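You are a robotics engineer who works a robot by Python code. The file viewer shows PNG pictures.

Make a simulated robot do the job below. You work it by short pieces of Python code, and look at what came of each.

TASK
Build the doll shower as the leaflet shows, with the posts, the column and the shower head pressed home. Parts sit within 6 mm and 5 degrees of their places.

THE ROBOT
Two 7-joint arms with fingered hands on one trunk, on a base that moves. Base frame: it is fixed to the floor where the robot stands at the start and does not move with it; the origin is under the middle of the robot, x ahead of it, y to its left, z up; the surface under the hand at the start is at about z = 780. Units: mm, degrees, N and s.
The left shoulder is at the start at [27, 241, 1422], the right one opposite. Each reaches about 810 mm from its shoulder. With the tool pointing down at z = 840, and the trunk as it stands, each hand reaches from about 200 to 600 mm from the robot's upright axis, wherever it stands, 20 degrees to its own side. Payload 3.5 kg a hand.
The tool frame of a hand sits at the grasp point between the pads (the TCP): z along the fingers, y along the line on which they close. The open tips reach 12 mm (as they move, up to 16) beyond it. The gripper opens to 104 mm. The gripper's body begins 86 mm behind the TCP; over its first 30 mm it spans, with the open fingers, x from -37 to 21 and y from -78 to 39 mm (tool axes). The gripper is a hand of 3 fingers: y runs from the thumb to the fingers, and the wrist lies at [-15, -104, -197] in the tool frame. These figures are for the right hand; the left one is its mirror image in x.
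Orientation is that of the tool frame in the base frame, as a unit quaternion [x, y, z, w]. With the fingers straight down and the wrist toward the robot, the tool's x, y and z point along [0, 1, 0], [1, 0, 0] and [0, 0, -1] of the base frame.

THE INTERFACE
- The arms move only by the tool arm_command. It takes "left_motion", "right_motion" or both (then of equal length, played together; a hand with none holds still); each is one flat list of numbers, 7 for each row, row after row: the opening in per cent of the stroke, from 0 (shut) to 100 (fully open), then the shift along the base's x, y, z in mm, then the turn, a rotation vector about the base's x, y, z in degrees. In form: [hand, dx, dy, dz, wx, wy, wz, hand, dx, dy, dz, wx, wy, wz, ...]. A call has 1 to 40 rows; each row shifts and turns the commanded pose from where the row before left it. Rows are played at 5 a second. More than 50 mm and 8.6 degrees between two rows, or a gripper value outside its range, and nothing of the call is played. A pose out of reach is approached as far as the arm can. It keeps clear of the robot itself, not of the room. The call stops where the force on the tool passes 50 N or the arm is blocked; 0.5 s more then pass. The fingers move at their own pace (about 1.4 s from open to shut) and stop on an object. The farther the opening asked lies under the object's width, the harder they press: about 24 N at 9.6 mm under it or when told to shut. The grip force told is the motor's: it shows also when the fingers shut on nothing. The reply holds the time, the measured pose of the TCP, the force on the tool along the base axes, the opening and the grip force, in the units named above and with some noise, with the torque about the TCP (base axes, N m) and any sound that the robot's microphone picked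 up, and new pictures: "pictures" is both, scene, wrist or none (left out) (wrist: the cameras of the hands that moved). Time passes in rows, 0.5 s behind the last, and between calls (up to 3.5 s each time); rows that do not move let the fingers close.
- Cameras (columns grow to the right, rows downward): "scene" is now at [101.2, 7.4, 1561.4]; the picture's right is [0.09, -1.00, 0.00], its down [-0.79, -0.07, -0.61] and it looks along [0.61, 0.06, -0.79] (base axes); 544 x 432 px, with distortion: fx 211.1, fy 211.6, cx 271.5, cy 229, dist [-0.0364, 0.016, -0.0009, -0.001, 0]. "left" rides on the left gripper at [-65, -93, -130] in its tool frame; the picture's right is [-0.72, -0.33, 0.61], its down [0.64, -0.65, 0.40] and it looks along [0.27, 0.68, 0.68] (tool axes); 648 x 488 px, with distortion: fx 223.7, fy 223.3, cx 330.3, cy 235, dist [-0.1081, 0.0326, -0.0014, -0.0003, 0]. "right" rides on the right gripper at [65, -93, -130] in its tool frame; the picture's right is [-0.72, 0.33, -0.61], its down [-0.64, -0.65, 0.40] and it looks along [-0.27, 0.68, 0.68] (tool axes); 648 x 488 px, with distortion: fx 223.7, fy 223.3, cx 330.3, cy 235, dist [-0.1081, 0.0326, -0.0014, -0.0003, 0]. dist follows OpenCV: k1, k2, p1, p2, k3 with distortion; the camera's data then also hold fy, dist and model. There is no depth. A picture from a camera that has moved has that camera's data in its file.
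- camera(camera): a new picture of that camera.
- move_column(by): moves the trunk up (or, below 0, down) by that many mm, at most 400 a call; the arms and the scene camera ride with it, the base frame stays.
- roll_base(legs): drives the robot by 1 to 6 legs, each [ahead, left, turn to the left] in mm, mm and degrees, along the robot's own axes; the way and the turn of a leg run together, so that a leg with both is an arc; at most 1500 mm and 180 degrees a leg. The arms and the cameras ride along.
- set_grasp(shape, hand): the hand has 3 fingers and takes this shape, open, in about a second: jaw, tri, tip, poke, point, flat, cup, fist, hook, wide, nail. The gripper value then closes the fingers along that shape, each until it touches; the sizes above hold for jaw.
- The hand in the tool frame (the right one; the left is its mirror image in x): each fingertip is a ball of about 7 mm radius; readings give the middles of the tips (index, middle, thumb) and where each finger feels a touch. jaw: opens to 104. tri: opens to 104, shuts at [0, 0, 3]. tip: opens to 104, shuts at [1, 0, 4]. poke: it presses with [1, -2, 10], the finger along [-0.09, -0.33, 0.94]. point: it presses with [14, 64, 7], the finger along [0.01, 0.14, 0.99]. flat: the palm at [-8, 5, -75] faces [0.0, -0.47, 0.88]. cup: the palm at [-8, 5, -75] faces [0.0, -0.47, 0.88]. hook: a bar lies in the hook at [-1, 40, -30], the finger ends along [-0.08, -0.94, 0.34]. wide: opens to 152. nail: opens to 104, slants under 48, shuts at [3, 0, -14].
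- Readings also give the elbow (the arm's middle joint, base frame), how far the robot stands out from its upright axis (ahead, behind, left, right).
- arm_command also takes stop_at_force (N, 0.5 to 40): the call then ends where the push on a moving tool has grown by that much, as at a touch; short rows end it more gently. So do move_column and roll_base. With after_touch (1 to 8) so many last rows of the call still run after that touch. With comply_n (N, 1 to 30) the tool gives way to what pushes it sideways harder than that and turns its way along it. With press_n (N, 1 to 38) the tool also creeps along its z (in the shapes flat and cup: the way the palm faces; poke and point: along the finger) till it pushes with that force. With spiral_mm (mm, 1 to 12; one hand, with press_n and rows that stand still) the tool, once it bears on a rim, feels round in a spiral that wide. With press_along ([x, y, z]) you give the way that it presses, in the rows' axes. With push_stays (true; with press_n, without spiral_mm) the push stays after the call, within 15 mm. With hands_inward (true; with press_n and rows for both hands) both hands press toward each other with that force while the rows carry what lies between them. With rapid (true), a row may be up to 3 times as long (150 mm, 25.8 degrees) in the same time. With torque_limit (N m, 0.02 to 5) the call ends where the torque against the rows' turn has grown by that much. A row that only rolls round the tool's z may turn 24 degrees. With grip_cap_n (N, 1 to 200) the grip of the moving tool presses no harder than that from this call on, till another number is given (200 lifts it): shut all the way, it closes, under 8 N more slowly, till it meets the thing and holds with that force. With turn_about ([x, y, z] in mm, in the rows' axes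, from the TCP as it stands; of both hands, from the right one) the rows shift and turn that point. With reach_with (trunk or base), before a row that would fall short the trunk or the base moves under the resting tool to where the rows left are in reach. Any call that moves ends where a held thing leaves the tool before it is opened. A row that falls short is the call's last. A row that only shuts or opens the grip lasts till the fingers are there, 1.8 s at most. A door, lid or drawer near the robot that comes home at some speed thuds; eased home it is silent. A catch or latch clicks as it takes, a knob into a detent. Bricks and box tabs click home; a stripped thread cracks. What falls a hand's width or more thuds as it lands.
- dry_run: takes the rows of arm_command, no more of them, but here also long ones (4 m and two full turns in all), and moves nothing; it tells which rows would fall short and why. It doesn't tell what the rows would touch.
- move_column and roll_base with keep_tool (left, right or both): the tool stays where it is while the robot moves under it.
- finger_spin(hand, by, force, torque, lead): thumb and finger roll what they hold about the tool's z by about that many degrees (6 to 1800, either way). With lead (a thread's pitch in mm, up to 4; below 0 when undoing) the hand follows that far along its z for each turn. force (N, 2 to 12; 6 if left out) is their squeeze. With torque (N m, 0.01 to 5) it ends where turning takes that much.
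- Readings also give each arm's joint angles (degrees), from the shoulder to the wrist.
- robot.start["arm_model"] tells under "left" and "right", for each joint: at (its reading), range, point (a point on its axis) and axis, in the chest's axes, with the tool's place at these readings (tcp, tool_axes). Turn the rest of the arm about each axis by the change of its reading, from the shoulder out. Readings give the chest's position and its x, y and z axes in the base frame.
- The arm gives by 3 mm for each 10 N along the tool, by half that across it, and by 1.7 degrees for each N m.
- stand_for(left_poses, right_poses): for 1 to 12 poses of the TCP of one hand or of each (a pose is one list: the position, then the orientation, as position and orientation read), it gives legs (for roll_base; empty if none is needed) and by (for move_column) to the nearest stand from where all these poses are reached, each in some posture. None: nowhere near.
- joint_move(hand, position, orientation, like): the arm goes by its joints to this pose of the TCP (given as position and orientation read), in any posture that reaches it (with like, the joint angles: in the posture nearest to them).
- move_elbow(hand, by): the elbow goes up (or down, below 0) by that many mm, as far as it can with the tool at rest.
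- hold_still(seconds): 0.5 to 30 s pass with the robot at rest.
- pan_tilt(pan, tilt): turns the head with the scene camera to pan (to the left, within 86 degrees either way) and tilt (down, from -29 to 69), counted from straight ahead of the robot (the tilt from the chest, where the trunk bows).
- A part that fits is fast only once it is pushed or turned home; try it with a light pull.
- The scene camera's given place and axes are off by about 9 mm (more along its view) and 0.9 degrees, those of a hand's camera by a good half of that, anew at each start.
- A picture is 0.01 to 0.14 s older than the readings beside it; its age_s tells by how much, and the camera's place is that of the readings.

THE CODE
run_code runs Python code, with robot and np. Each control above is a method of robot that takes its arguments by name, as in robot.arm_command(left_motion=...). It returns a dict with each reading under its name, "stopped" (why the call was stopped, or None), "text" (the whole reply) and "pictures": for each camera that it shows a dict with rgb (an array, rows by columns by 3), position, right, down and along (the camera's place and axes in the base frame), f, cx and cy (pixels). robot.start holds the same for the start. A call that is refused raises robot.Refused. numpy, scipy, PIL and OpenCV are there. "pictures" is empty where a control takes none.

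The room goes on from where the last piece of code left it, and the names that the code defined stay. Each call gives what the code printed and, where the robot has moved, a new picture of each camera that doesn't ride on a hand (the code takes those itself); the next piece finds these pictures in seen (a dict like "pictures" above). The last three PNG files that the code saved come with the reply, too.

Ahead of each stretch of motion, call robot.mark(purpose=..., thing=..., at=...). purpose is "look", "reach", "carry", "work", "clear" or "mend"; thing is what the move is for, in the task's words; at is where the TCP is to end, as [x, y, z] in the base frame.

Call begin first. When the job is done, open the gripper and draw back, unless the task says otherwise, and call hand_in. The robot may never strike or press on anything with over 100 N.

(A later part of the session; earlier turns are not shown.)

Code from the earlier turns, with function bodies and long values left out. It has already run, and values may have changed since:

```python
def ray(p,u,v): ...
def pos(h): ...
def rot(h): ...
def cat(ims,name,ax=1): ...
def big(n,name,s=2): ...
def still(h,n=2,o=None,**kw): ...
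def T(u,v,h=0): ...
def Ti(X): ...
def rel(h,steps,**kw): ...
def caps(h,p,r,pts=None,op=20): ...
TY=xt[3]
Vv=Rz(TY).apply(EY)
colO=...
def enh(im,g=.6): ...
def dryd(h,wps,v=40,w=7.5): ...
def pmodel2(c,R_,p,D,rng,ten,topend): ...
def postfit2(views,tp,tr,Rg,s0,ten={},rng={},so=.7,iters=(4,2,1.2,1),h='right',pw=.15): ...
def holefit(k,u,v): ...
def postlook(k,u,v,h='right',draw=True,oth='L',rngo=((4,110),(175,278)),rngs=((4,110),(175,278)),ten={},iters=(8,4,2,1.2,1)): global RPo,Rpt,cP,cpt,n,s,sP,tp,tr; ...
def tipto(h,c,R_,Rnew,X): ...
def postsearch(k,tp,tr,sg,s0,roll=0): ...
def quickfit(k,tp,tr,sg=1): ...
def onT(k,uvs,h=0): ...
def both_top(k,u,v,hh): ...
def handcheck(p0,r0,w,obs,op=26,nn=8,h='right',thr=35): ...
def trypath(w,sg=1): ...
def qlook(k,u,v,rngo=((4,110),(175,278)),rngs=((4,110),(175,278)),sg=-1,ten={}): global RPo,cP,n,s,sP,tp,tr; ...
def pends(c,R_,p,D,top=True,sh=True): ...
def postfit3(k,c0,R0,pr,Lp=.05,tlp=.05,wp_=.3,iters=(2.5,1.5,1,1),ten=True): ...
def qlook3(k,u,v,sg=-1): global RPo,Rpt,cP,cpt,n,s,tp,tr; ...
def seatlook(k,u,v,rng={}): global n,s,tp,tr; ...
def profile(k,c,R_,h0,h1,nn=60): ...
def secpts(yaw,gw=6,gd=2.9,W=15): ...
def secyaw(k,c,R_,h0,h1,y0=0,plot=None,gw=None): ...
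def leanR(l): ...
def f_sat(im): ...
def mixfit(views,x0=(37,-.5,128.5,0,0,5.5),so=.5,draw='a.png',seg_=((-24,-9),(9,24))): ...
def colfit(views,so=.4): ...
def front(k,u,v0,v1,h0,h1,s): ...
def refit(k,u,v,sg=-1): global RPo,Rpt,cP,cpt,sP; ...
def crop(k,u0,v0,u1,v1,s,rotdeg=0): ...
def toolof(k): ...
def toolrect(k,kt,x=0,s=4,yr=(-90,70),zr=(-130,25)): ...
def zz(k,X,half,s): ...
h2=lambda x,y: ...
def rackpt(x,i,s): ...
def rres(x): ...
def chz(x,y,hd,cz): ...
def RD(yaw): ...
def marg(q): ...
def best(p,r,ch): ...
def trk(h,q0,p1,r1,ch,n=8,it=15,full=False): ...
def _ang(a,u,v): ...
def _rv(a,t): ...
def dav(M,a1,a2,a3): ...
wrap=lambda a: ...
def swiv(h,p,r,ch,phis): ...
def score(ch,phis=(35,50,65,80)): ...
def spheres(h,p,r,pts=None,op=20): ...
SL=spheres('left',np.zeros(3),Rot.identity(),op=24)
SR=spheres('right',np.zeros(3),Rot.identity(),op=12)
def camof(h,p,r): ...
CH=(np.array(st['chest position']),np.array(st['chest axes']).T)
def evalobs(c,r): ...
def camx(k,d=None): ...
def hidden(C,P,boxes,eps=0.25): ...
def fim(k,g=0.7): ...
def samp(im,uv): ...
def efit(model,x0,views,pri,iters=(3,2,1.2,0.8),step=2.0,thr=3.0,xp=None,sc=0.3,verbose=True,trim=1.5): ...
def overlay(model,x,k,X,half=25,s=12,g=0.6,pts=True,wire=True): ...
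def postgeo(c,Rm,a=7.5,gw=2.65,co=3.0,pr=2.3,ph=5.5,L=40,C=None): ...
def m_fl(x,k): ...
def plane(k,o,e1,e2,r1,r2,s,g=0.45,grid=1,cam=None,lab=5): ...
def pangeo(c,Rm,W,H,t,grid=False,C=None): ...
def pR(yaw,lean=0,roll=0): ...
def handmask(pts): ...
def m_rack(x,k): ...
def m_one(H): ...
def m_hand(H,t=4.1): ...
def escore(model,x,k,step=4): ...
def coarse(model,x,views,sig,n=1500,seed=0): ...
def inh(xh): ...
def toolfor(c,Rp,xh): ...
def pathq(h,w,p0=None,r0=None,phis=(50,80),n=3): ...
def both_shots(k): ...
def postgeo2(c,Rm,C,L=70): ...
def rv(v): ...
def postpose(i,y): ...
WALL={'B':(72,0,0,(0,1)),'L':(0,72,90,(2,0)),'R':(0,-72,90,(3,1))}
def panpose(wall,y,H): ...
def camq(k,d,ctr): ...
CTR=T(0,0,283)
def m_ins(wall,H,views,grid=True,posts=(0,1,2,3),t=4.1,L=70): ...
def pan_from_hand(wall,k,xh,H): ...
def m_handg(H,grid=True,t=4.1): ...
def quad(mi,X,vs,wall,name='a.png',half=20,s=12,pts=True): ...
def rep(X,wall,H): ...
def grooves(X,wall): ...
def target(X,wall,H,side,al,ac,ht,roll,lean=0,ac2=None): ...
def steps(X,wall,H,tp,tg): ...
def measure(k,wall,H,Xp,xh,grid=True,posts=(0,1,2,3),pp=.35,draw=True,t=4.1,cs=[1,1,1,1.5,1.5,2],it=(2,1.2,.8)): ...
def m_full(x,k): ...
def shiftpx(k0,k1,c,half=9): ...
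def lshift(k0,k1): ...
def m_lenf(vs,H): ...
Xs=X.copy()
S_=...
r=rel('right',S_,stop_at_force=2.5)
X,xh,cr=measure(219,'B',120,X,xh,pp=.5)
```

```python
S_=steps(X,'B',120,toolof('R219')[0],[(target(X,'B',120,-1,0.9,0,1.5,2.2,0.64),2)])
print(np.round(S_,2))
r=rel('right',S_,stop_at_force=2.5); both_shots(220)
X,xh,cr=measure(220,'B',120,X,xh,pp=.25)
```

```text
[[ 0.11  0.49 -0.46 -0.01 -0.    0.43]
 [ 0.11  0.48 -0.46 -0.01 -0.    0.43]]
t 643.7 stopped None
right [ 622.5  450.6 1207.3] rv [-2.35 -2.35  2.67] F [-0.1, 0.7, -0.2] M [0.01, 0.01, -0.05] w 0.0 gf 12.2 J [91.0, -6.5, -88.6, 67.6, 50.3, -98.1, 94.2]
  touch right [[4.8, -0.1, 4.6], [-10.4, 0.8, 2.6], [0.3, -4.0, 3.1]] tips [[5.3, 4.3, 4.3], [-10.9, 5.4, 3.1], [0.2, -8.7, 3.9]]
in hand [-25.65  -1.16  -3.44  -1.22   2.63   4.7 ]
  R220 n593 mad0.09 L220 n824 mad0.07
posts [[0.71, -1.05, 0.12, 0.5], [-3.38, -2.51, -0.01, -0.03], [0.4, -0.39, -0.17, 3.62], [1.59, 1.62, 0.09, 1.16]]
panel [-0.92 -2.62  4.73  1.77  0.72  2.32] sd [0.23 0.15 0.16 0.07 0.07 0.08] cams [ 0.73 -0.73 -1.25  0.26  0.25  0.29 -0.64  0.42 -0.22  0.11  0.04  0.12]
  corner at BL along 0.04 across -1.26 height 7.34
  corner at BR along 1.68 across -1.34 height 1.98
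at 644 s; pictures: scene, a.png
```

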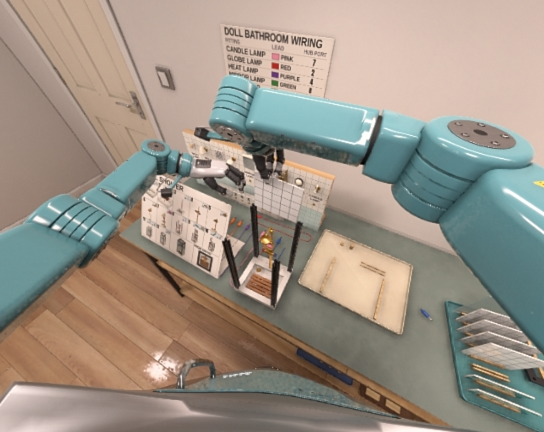

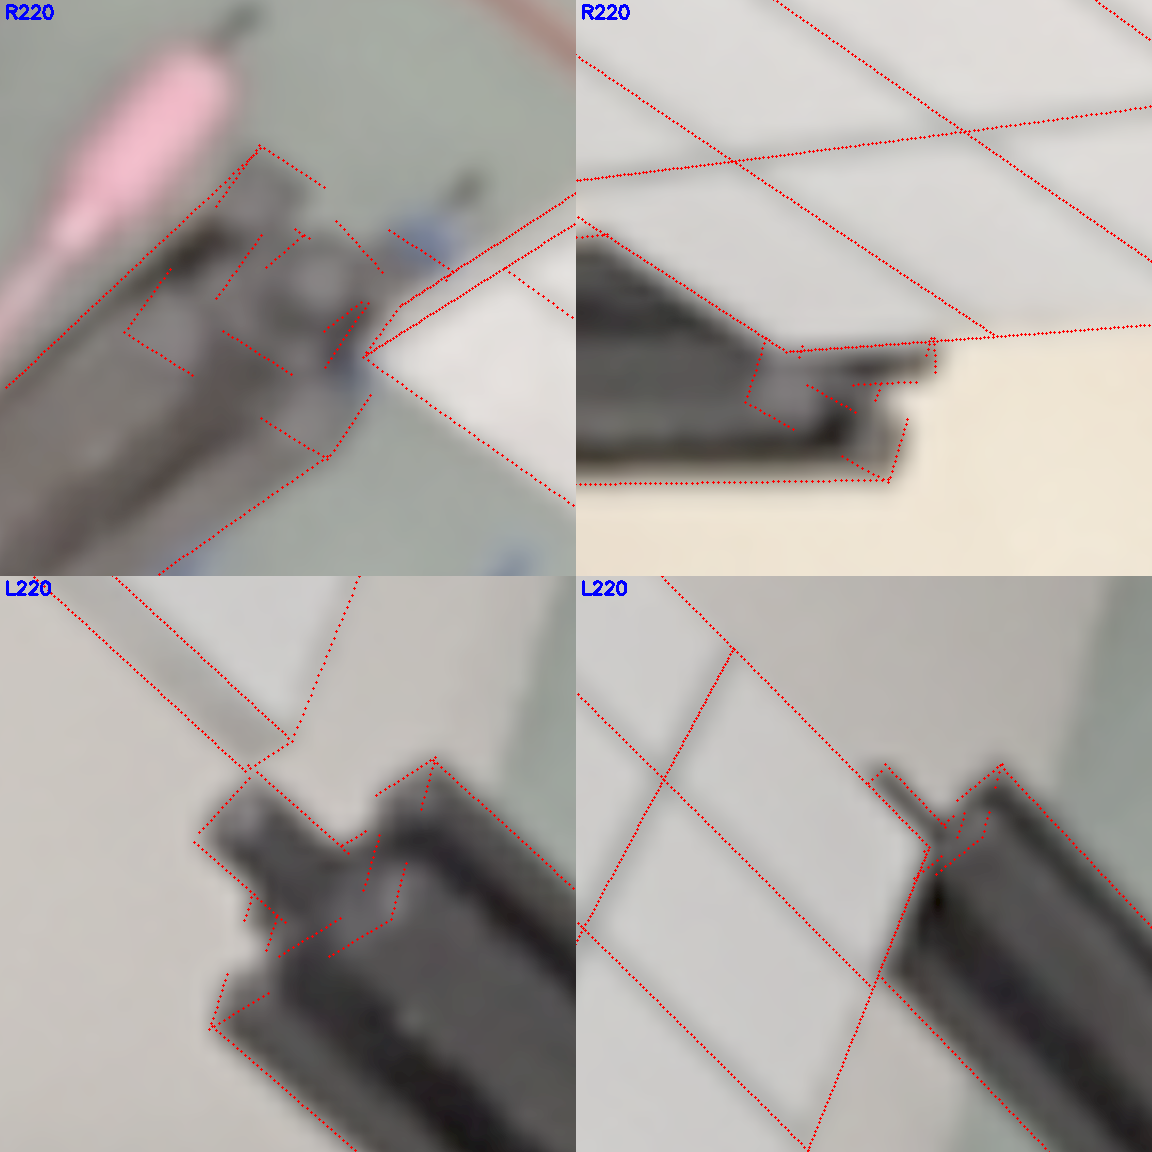

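```python
def shiftw(wall,al,ac,up):
    return tuple(RD(TY+WALL[wall][2]).apply([al,ac,-up]))
r=rel('right',[shiftw('B',-0.7,1.3,-1.0)],stop_at_force=2.5); both_shots(221)
X,xh,cr=measure(221,'B',120,X,xh,pp=.2,draw=False)
if abs(cr[1,1])<0.4 and -0.3<cr[1,0]<1.8:
    r=rel('right',[shiftw('B',0,-cr[1,1]*.5,-1.5),shiftw('B',0,0,-1.8),shiftw('B',0,0,-1.8)],stop_at_force=2.2); both_shots(222)
    X,xh,cr=measure(222,'B',120,X,xh,pp=.3)
```

```text
t 644.4 stopped None
right [ 623.9  449.7 1207. ] rv [-2.43 -2.11  2.68] F [-0.1, 0.1, -0.5] M [-0.02, 0.03, -0.01] w 0.0 gf 12.6 J [91.0, -6.4, -88.6, 67.4, 50.3, -97.9, 94.0]
  touch right [[5.0, 0.0, 4.4], [-11.5, 0.6, 2.8], [-0.2, -3.2, 2.6]] tips [[5.3, 4.3, 4.3], [-12.9, 6.8, 4.6], [-0.8, -8.9, 3.1]]
in hand [-25.98  -0.44  -2.99  -2.49   2.71   5.26]
  R221 n575 mad0.08 L221 n803 mad0.07
posts [[0.72, -1.03, 0.12, 0.52], [-3.33, -2.54, 0.0, 0.03], [0.4, -0.43, -0.19, 3.62], [1.56, 1.65, 0.09, 1.16]]
panel [-0.37 -0.86  3.93  0.41  0.94  3.01] sd [0.21 0.14 0.16 0.07 0.07 0.08] cams [-0.07 -1.05 -0.27  0.36  0.29  0.36 -0.59  0.4  -0.23  0.08  0.04  0.1 ]
  corner at BL along 0.57 across -1.08 height 7.35
  corner at BR along 2.26 across 1.94 height 0.37
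at 644 s; pictures: scene
```

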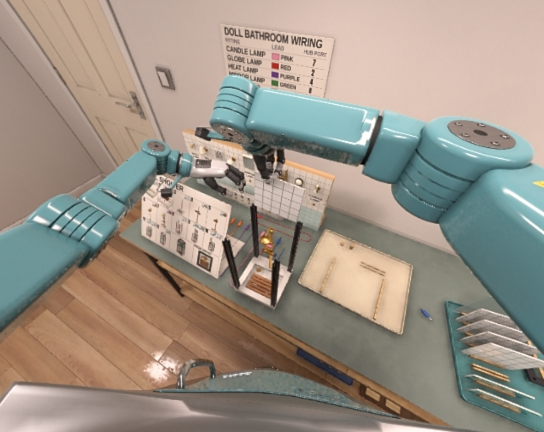

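```python
r=rel('right',[shiftw('B',-0.6,-1.0,1.0),shiftw('B',-0.6,-0.94,0),shiftw('B',0,0,-2),shiftw('B',0,0,-2)],stop_at_force=2.2); both_shots(222)
X,xh,cr=measure(222,'B',120,X,xh,pp=.6,cs=[1,1,1,2,2,2])
```

```text
t 645.7 stopped None
right [ 623.6  448.8 1203.5] rv [-2.35 -2.19  2.59] F [0.0, 0.1, -1.1] M [0.01, 0.0, -0.01] w 0.0 gf 12.2 J [90.5, -6.1, -88.8, 68.3, 49.9, -98.1, 94.6]
  touch right [[4.9, -0.4, 3.3], [-10.8, 0.7, 2.9], [-0.1, -3.0, 2.8]] tips [[5.3, 4.3, 4.3], [-12.9, 6.8, 4.6], [-0.8, -8.9, 3.1]]
in hand [-26.17  -0.07  -2.62  -3.22   2.79   5.92]
  R222 n577 mad0.09 L222 n804 mad0.08
posts [[0.62, -1.06, 0.12, 0.57], [-3.35, -2.56, -0.0, 0.12], [0.44, -0.49, -0.19, 3.57], [1.61, 1.78, 0.09, 1.16]]
panel [-0.87 -2.79 -0.12 -0.22  0.99  3.48] sd [0.34 0.26 0.18 0.09 0.07 0.08] cams [ 0.3  -0.57 -1.09  0.29  0.21  0.39 -0.47  0.17 -0.3   0.11  0.05  0.11]
  corner at BL along 0.06 across -3.65 height 3.85
  corner at BR along 1.82 across 0.76 height -4.23
at 646 s; pictures: scene, a.png
```

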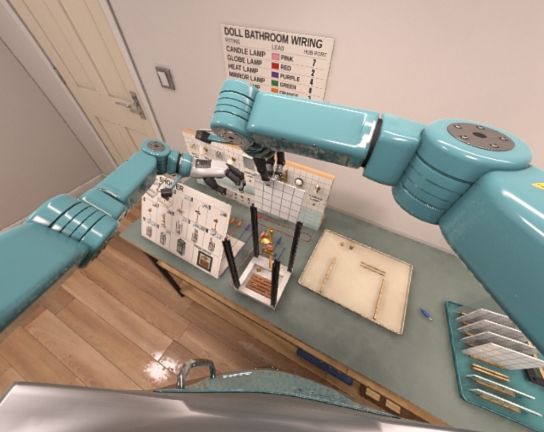

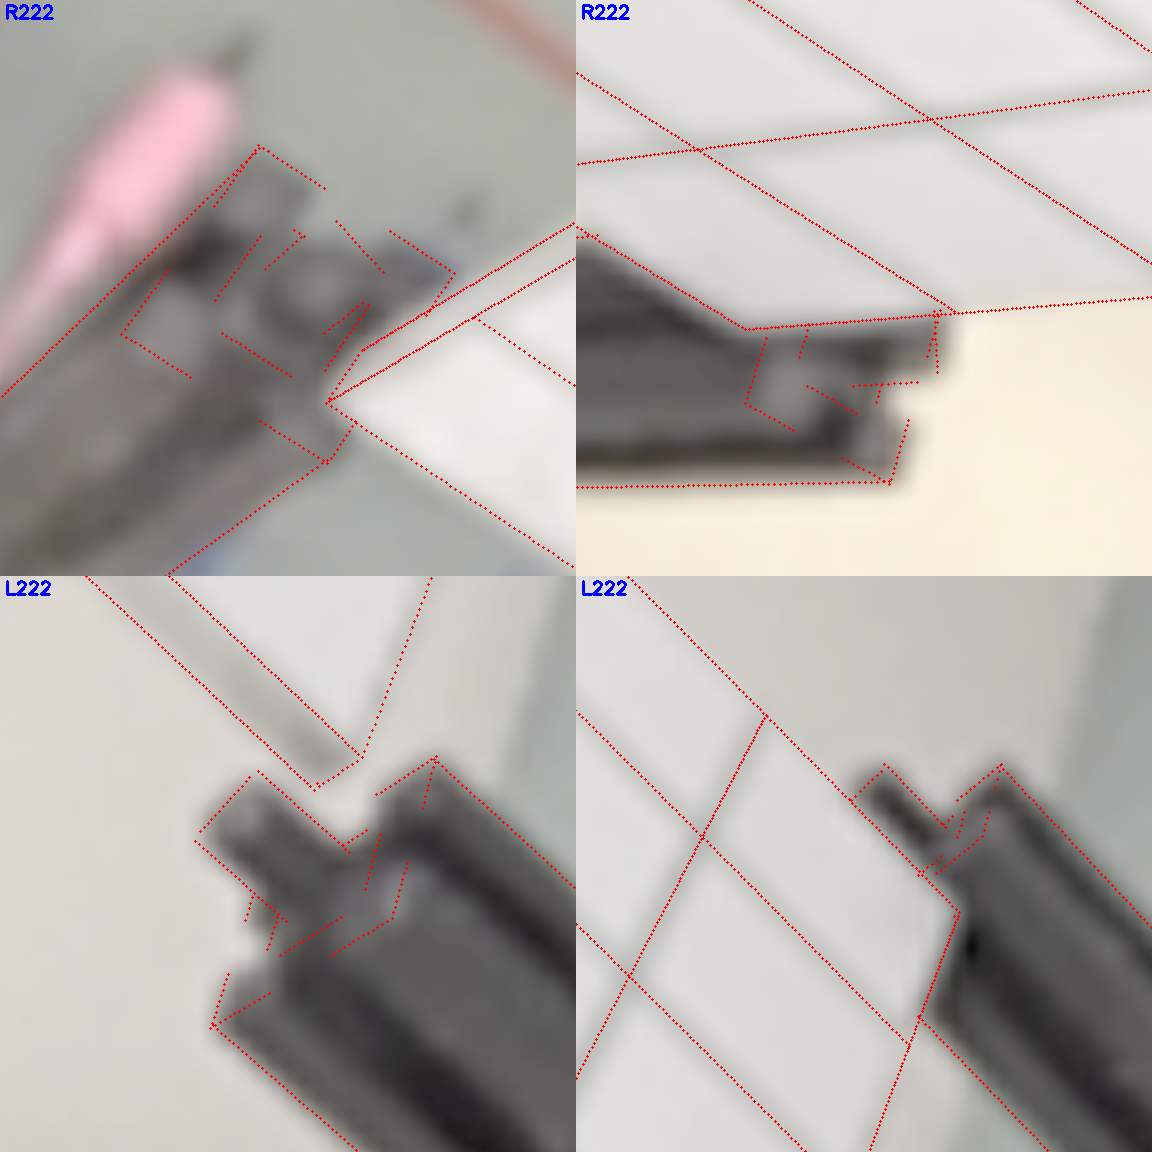

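```python
r=rel('right',[shiftw('B',-1.4,0,0),shiftw('B',-0.2,1.5,-0.6),shiftw('B',0,1.5,-0.8)],stop_at_force=2.2); both_shots(223)
Xs=X.copy(); Xs[4]+=1.3
X,xh,cr=measure(223,'B',120,Xs,xh,pp=1.0,cs=[1,1,1,2,2,2],it=(2.5,1.5,.8))
```

```text
t 646.6 stopped None
right [ 627.4  447.9 1202.1] rv [-2.51 -2.19  2.51] F [0.2, -0.1, -0.9] M [0.04, 0.0, -0.04] w 0.0 gf 11.6 J [90.4, -5.8, -88.8, 68.2, 49.8, -97.8, 94.3]
  touch right [[5.3, -0.2, 4.7], [-12.0, 1.0, 3.2], [0.1, -2.9, 2.9]] tips [[5.3, 4.3, 4.3], [-12.9, 6.8, 4.6], [-0.8, -8.9, 3.1]]
in hand [-26.17  -0.17  -2.68  -2.77   3.73   5.81]
  R223 n569 mad0.08 L223 n801 mad0.07
posts [[0.49, -0.9, 0.13, 0.65], [-2.57, -3.46, 0.0, 0.24], [0.52, -0.6, -0.2, 3.53], [1.94, 2.25, 0.1, 1.12]]
panel [-3.02 -1.47 -1.42  0.26  1.99  3.34] sd [0.42 0.33 0.2  0.1  0.08 0.09] cams [ 1.12 -0.93 -1.47  0.22  0.2   0.33 -0.4   0.06 -0.41  0.12  0.07  0.19]
  corner at BL along -2.23 across -1.58 height 2.37
  corner at BR along 0.56 across 0.68 height -5.38
at 647 s; pictures: scene, a.png
```

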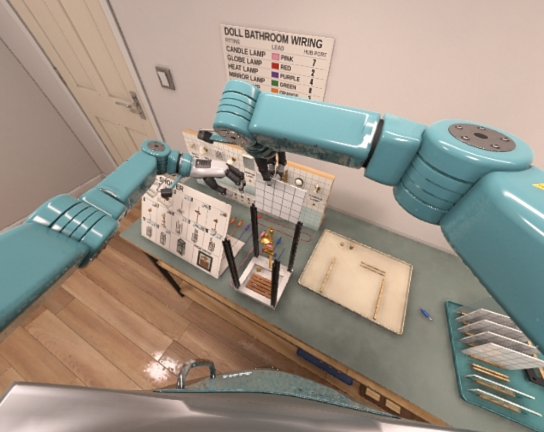

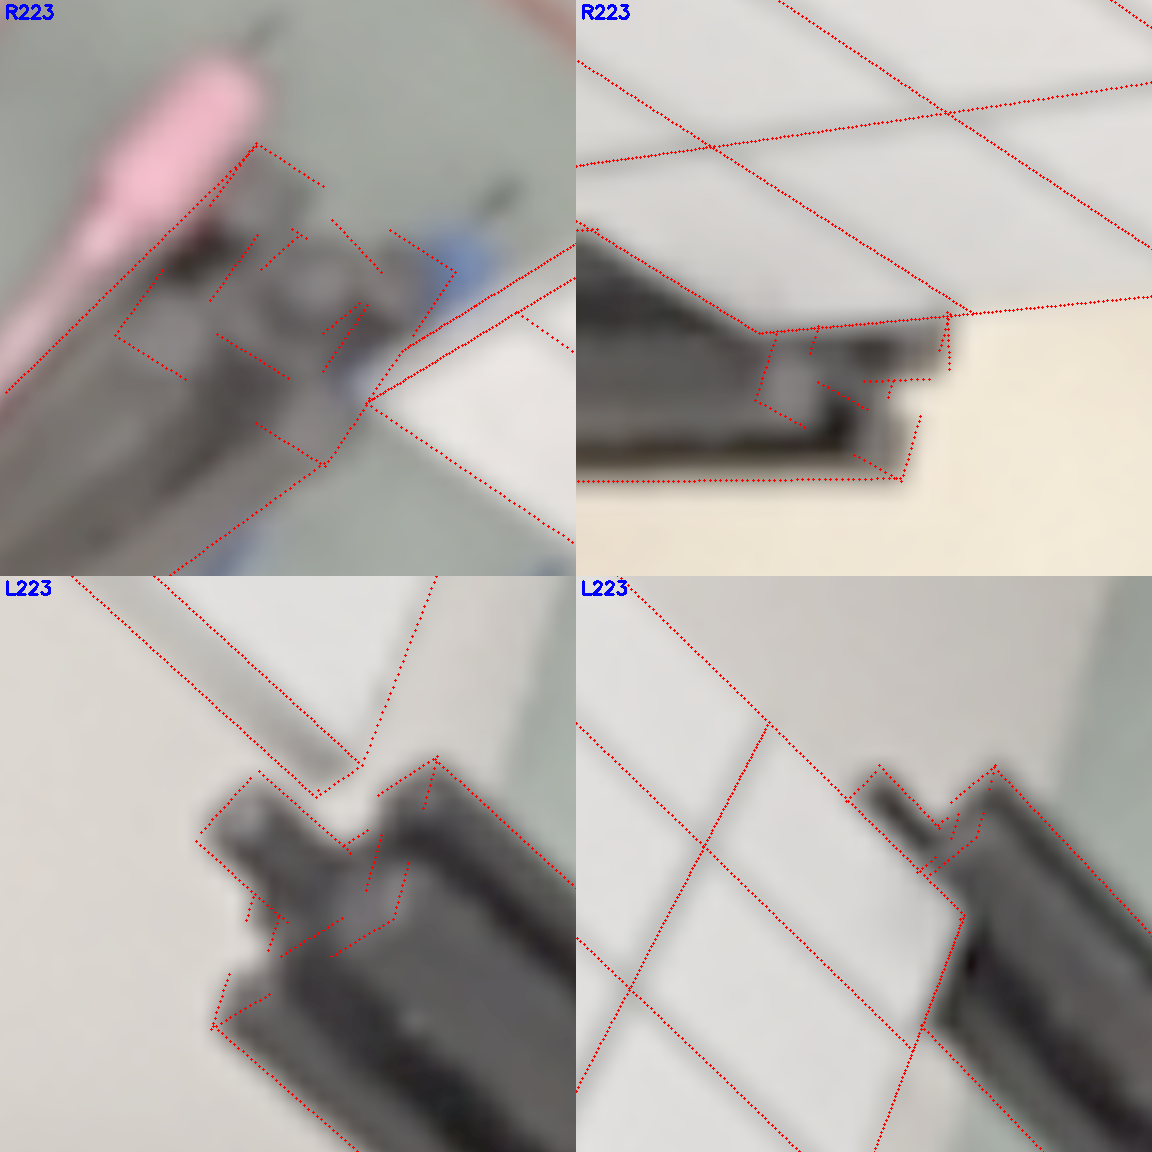

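```python
r=rel('right',[shiftw('B',0.4,1.1,-0.5),shiftw('B',0.4,1.1,-0.6)],stop_at_force=2.2); both_shots(224)
Xs=X.copy(); Xs[4]+=.6
X,xh,cr=measure(224,'B',120,Xs,xh,pp=.6,cs=[1,1,1,2,2,2],it=(2.5,1.5,.8))
```

```text
t 647.3 stopped None
right [ 628.2  446.7 1201.2] rv [-2.51 -2.19  2.51] F [-0.1, 0.7, -0.2] M [0.02, -0.02, -0.03] w 0.0 gf 11.7 J [90.2, -5.9, -88.8, 67.5, 49.7, -97.3, 93.9]
  touch right [[5.4, -0.1, 4.2], [-12.0, 1.1, 2.9], [-0.5, -2.7, 2.6]] tips [[5.3, 4.3, 4.3], [-12.9, 6.8, 4.6], [-0.8, -8.9, 3.1]]
in hand [-26.17  -0.2   -2.68  -2.55   4.04   5.74]
  R224 n568 mad0.08 L224 n809 mad0.07
posts [[0.45, -1.21, 0.15, 0.65], [-1.18, -3.43, 0.0, 0.29], [0.39, -0.69, -0.23, 3.48], [1.73, 2.42, 0.11, 1.04]]
panel [-2.7   0.21 -2.72  0.45  2.22  3.37] sd [0.33 0.26 0.19 0.09 0.07 0.09] cams [ 0.49 -0.33 -1.7   0.14  0.29  0.34 -0.49 -0.11 -0.41  0.16  0.04  0.16]
  corner at BL along -1.61 across 0.39 height 1.08
  corner at BR along 0.84 across 0.73 height -6.72
at 647 s; pictures: scene, a.png
```

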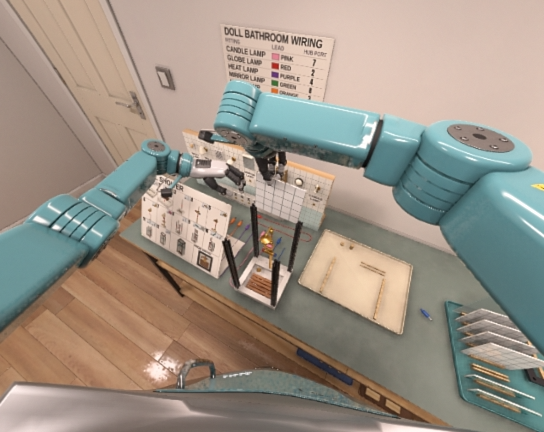

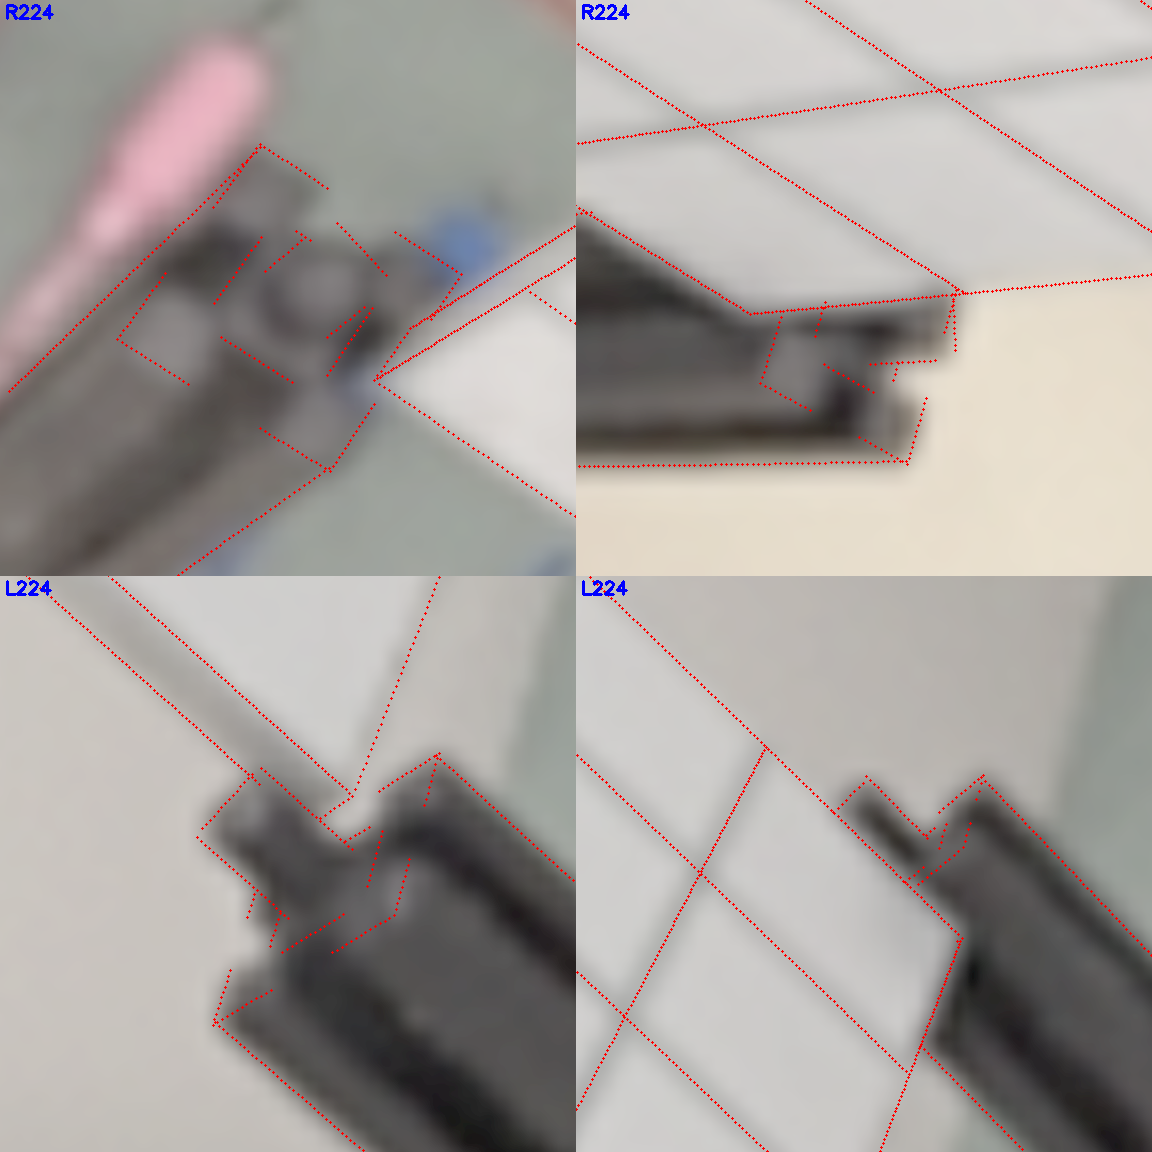

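```python
r=rel('right',[shiftw('B',0.4,-0.3,-0.8),shiftw('B',0,0,-1.7),shiftw('B',0,0,-1.7)],stop_at_force=2.2); both_shots(225)
X,xh,cr=measure(225,'B',120,X,xh,pp=.6,cs=[1,1,1,2,2,2],it=(2.5,1.5,.8))
```

```text
t 648.2 stopped None
right [ 628.7  448.  1196.3] rv [-2.51 -2.19  2.51] F [-0.3, 0.4, -0.1] M [0.03, 0.0, 0.01] w 0.0 gf 11.9 J [89.7, -6.1, -89.1, 67.1, 49.3, -97.0, 94.0]
  touch right [[4.2, 0.6, 3.6], [-11.7, 1.2, 2.9], [0.1, -3.7, 3.0]] tips [[5.3, 4.3, 4.3], [-12.9, 6.8, 4.6], [-0.8, -8.9, 3.1]]
in hand [-26.21  -0.1   -2.48  -2.73   3.77   5.88]
  R225 n560 mad0.08 L225 n792 mad0.07
posts [[0.52, -1.32, 0.15, 0.66], [-0.59, -3.27, -0.0, 0.32], [0.31, -0.93, -0.26, 3.62], [1.62, 2.52, 0.13, 0.97]]
panel [-1.34  0.39 -7.33  0.33  1.98  3.47] sd [0.33 0.26 0.19 0.1  0.08 0.09] cams [-0.48 -1.56 -0.54  0.26  0.21  0.29 -0.62 -0.08 -0.29  0.14  0.05  0.14]
  corner at BL along -0.15 across 0.34 height -3.41
  corner at BR along 2.05 across 0.49 height -11.44
at 648 s; pictures: scene, a.png
```

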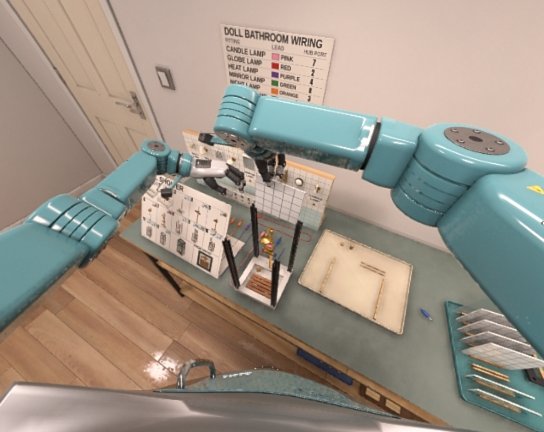

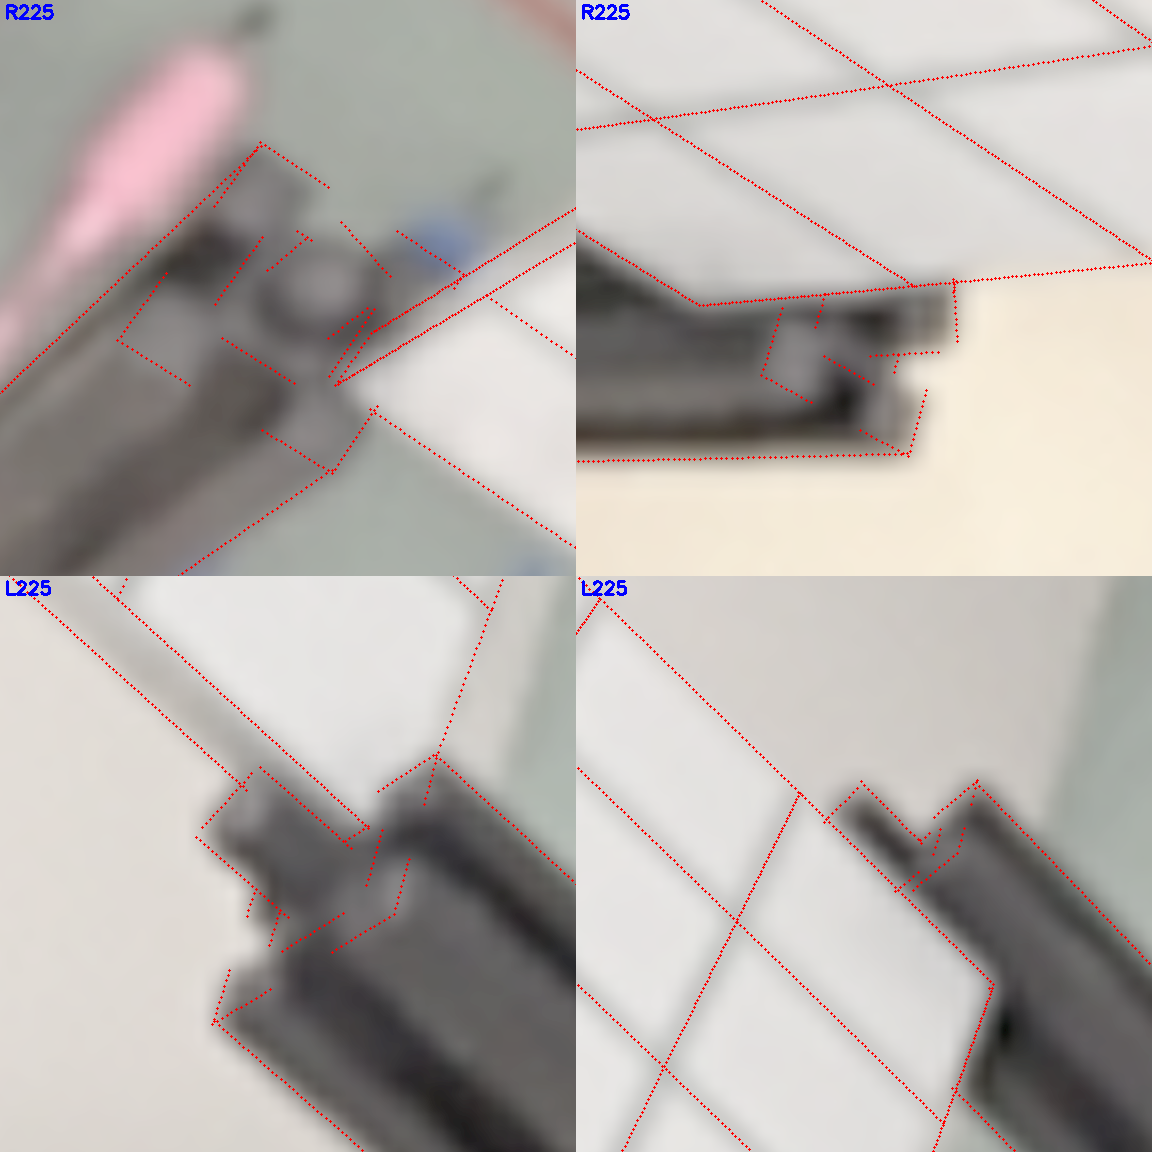

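```python
def pp_(wall,H,al,ac,ht,yaw,lean,roll): return panpose(wall,[al,ac,ht,yaw,lean,roll],H)
S_=steps(X,'B',120,toolof('R225')[0],[(pp_('B',120,-1.9,-1.4,-14,.5,1.2,1.0),4),(pp_('B',120,-2.0,-2.0,-30,.55,1.07,.5),3),(pp_('B',120,-1.5,-2.1,-100,.5,1.07,.5),8)])
print(np.round(S_[:7],2))
r=rel('right',S_,stop_at_force=2.5); both_shots(226)
X,xh,cr=measure(226,'B',120,X,xh,pp=.8,cs=[1,1,1,2,2,2],it=(2.5,1.5,.8),draw=False)
mi=m_ins('B',120,['R226','L226'])
cat([overlay(mi,X,'L226',(430,180),(110,110),4,0.8,False),overlay(mi,X,'R226',(280,320),(130,110),4,0.8,False)],'a.png')
print({k:(np.round(Ti(np.array(v)).min(0)),np.round(Ti(np.array(v)).max(0))) for k,v in colO.items()} if isinstance(colO,dict) else '')
```

```text
[[-0.94  1.03 -1.87 -0.6  -0.25 -0.03]
 [-0.93  1.03 -1.89 -0.6  -0.25 -0.03]
 [-0.93  1.02 -1.9  -0.6  -0.25 -0.03]
 [-0.93  1.02 -1.92 -0.6  -0.25 -0.03]
 [-0.31  0.27 -5.4  -0.16 -0.06 -0.01]
 [-0.31  0.27 -5.41 -0.16 -0.06 -0.01]
 [-0.31  0.27 -5.41 -0.16 -0.06 -0.01]]
t 652.9 stopped None
right [ 624.6  455.4 1102. ] rv [-5.51 -3.4   2.59] F [0.6, 0.7, -1.0] M [0.03, -0.04, -0.01] w 0.0 gf 12.6 J [79.2, -11.5, -94.3, 57.4, 41.2, -91.0, 94.8]
  touch right [[5.5, 0.1, 3.5], [-10.8, 0.5, 2.9], [-0.3, -4.1, 3.3]] tips [[6.2, 4.2, 4.1], [-11.4, 6.9, 4.1], [-0.8, -8.9, 3.1]]
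in hand [-26.02   0.65  -1.63  -4.06   3.02   5.86]
  R226 n501 mad0.09 L226 n650 mad0.09
posts [[-0.91, -1.65, 0.14, 0.79], [0.92, -3.16, 0.0, 0.33], [0.22, -1.0, -0.26, 3.49], [1.44, 2.41, 0.14, 0.92]]
panel [  -1.41    0.25 -100.17   -0.86    0.09    0.22] sd [0.4  0.25 0.21 0.11 0.09 0.11] cams [ 1.32  0.11 -0.49  0.19  0.09  0.12 -0.68 -0.37 -0.24  0.24  0.03  0.13]
  corner at BL along 0.23 across 0.09 height -100.03
  corner at BR along 1.75 across 0.37 height -100.49
at 653 s; pictures: scene, a.png
```

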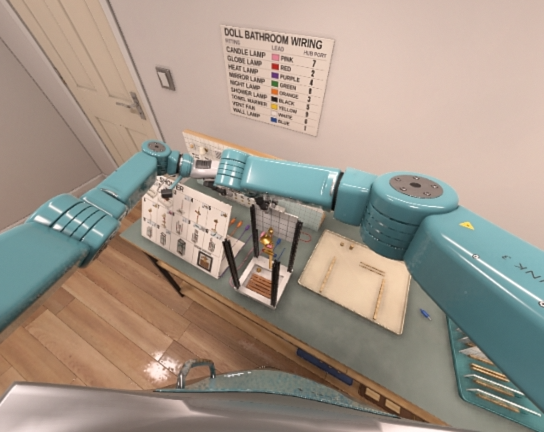

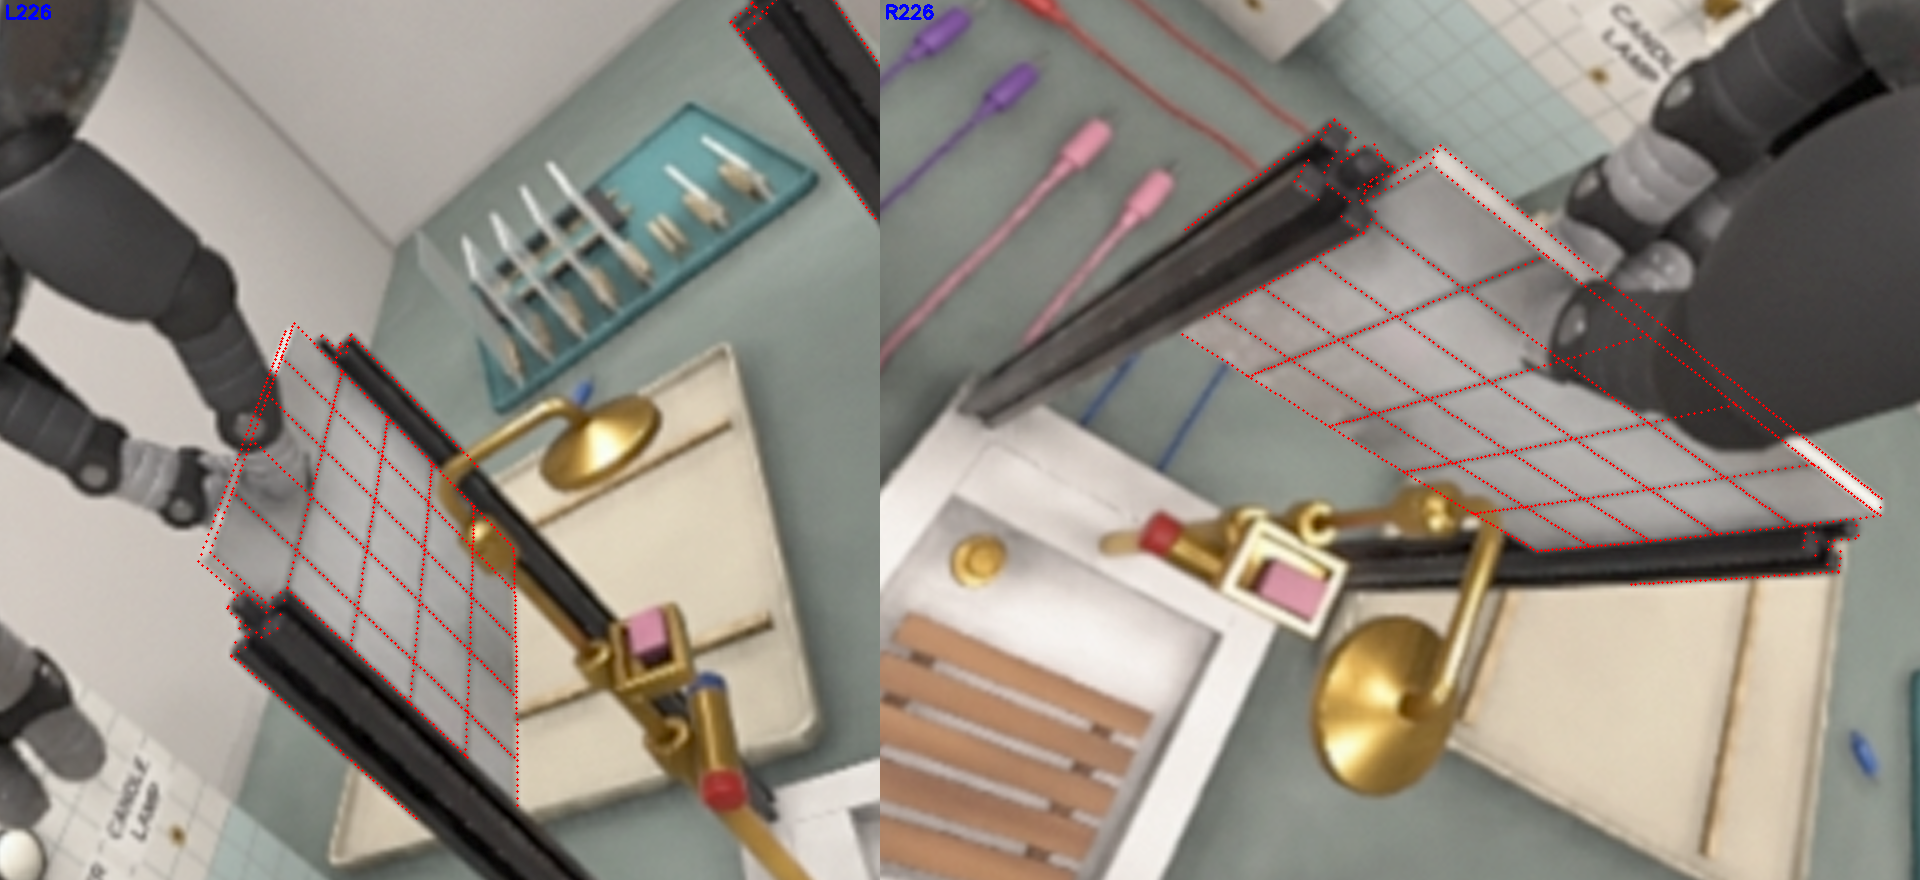

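```python
cL=camq('L226',X[28:34],CTR); cR=camq('R226',X[22:28],CTR)
def tri_c(obs):
    A=np.zeros((3,3));b=np.zeros(3)
    for c,uv in obs:
        d=ray(c,*uv); d=d/np.linalg.norm(d); M=np.eye(3)-np.outer(d,d); A+=M;b+=M@np.array(c['position'])
    return np.linalg.solve(A,b)
fl=lambda x,y:(430+(x-440)/4,180+(y-440)/4); fr_=lambda x,y:(280+(x-1400)/4,320+(y-440)/4)
for nm,a,b in [('rear bend',(456,474),(1488,522)),('front bend',(560,410),(1447,693)),('disc',(600,443),(1385,705)),('socket',(490,545),(1430,510))]:
    print(nm,np.round(Ti(tri_c([(cL,fl(*a)),(cR,fr_(*b))])),1))
p_=pos('right'); r_=rot('right'); print(Ti(p_))
w=[(p_+[0,0,-112]+Vv*.6,r_,0)]; dryd('right',w,10)
Sl_=pos('left')+rot('left').apply(SL[:,:3]); Sr_=w[0][0]+r_.apply(SR[:,:3])
D=np.linalg.norm(Sl_[:,None]-Sr_[None],axis=2)-SL[:,3,None]-SR[None,:,3]; print('hand-hand',D.min())
for o in swiv('right',w[0][0],r_,CH,[50,80]): print(np.round(o[0]))
for k,(a,b,rad) in caps('right',w[0][0],r_,None,4).items(): print(k,np.round(Ti(a)),np.round(Ti(b)),rad)
```

```text
rear bend [ 42.3  -1.2 254.1]
front bend [ 11.7  -7.7 250.2]
disc [  7.7  -2.5 238.3]
socket [ 48.6  -1.7 228.3]
[ 72.43  23.47 299.04]
rows 13
hand-hand 62.662098137450556
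[ 56. -21. -70.  35.   4. -79.  84.]
[ 65. -20. -96.  35.  30. -76.  93.]
thumb [ 64.  24. 184.] [ 40.  30. 230.] 10
thenar [ 40.  31. 235.] [ 33.  35. 279.] 17
index [ 83.  27. 184.] [ 95.  36. 217.] 9
index2 [ 95.  36. 217.] [ 99.  42. 265.] 10
middle [ 91.  15. 214.] [ 98.  16. 268.] 10
palm1 [ 93.  37. 275.] [ 21.  40. 319.] 19
palm2 [ 92.  14. 278.] [ 20.  20. 321.] 19
flange [ 10.  26. 325.] [-42.  34. 378.] 42
cam [-30. 111. 312.] [-38. 116. 319.] 26
bracket [-31. 104. 320.] [ -9.  53. 331.] 14
at 653 s; pictures: scene
```

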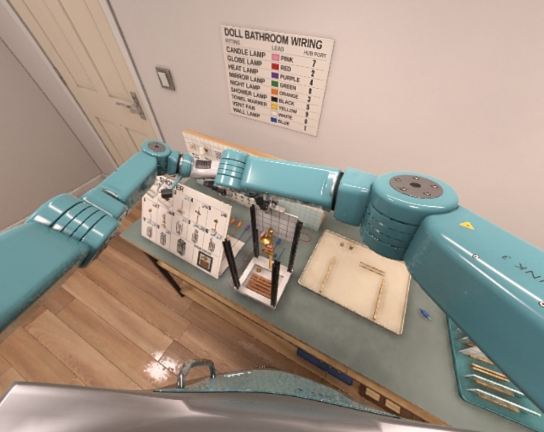

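```python
r=rel('right',[shiftw('B',0.08,0,-10)]*11,stop_at_force=2.2); both_shots(227)
print(Ti(pos('right')))
big('R227','a.png',2); cat([enh(crop('L227',320,60,600,380,4),0.8)],'b.png')
```

```text
t 657.9 stopped None
right [624.5 455.3 992.6] rv [-5.52 -3.41  2.51] F [0.1, -1.0, -0.2] M [0.0, -0.01, -0.02] w 0.0 gf 11.6 J [64.6, -18.8, -93.1, 36.7, 27.9, -77.7, 92.4]
  touch right [[5.0, 0.5, 3.6], [-11.2, 1.1, 3.0], [0.2, -4.1, 3.0]] tips [[6.2, 4.2, 4.1], [-11.4, 6.9, 4.1], [0.2, -9.4, 3.0]]
[ 72.96  25.66 189.86]
at 658 s; pictures: scene, a.png, b.png
```

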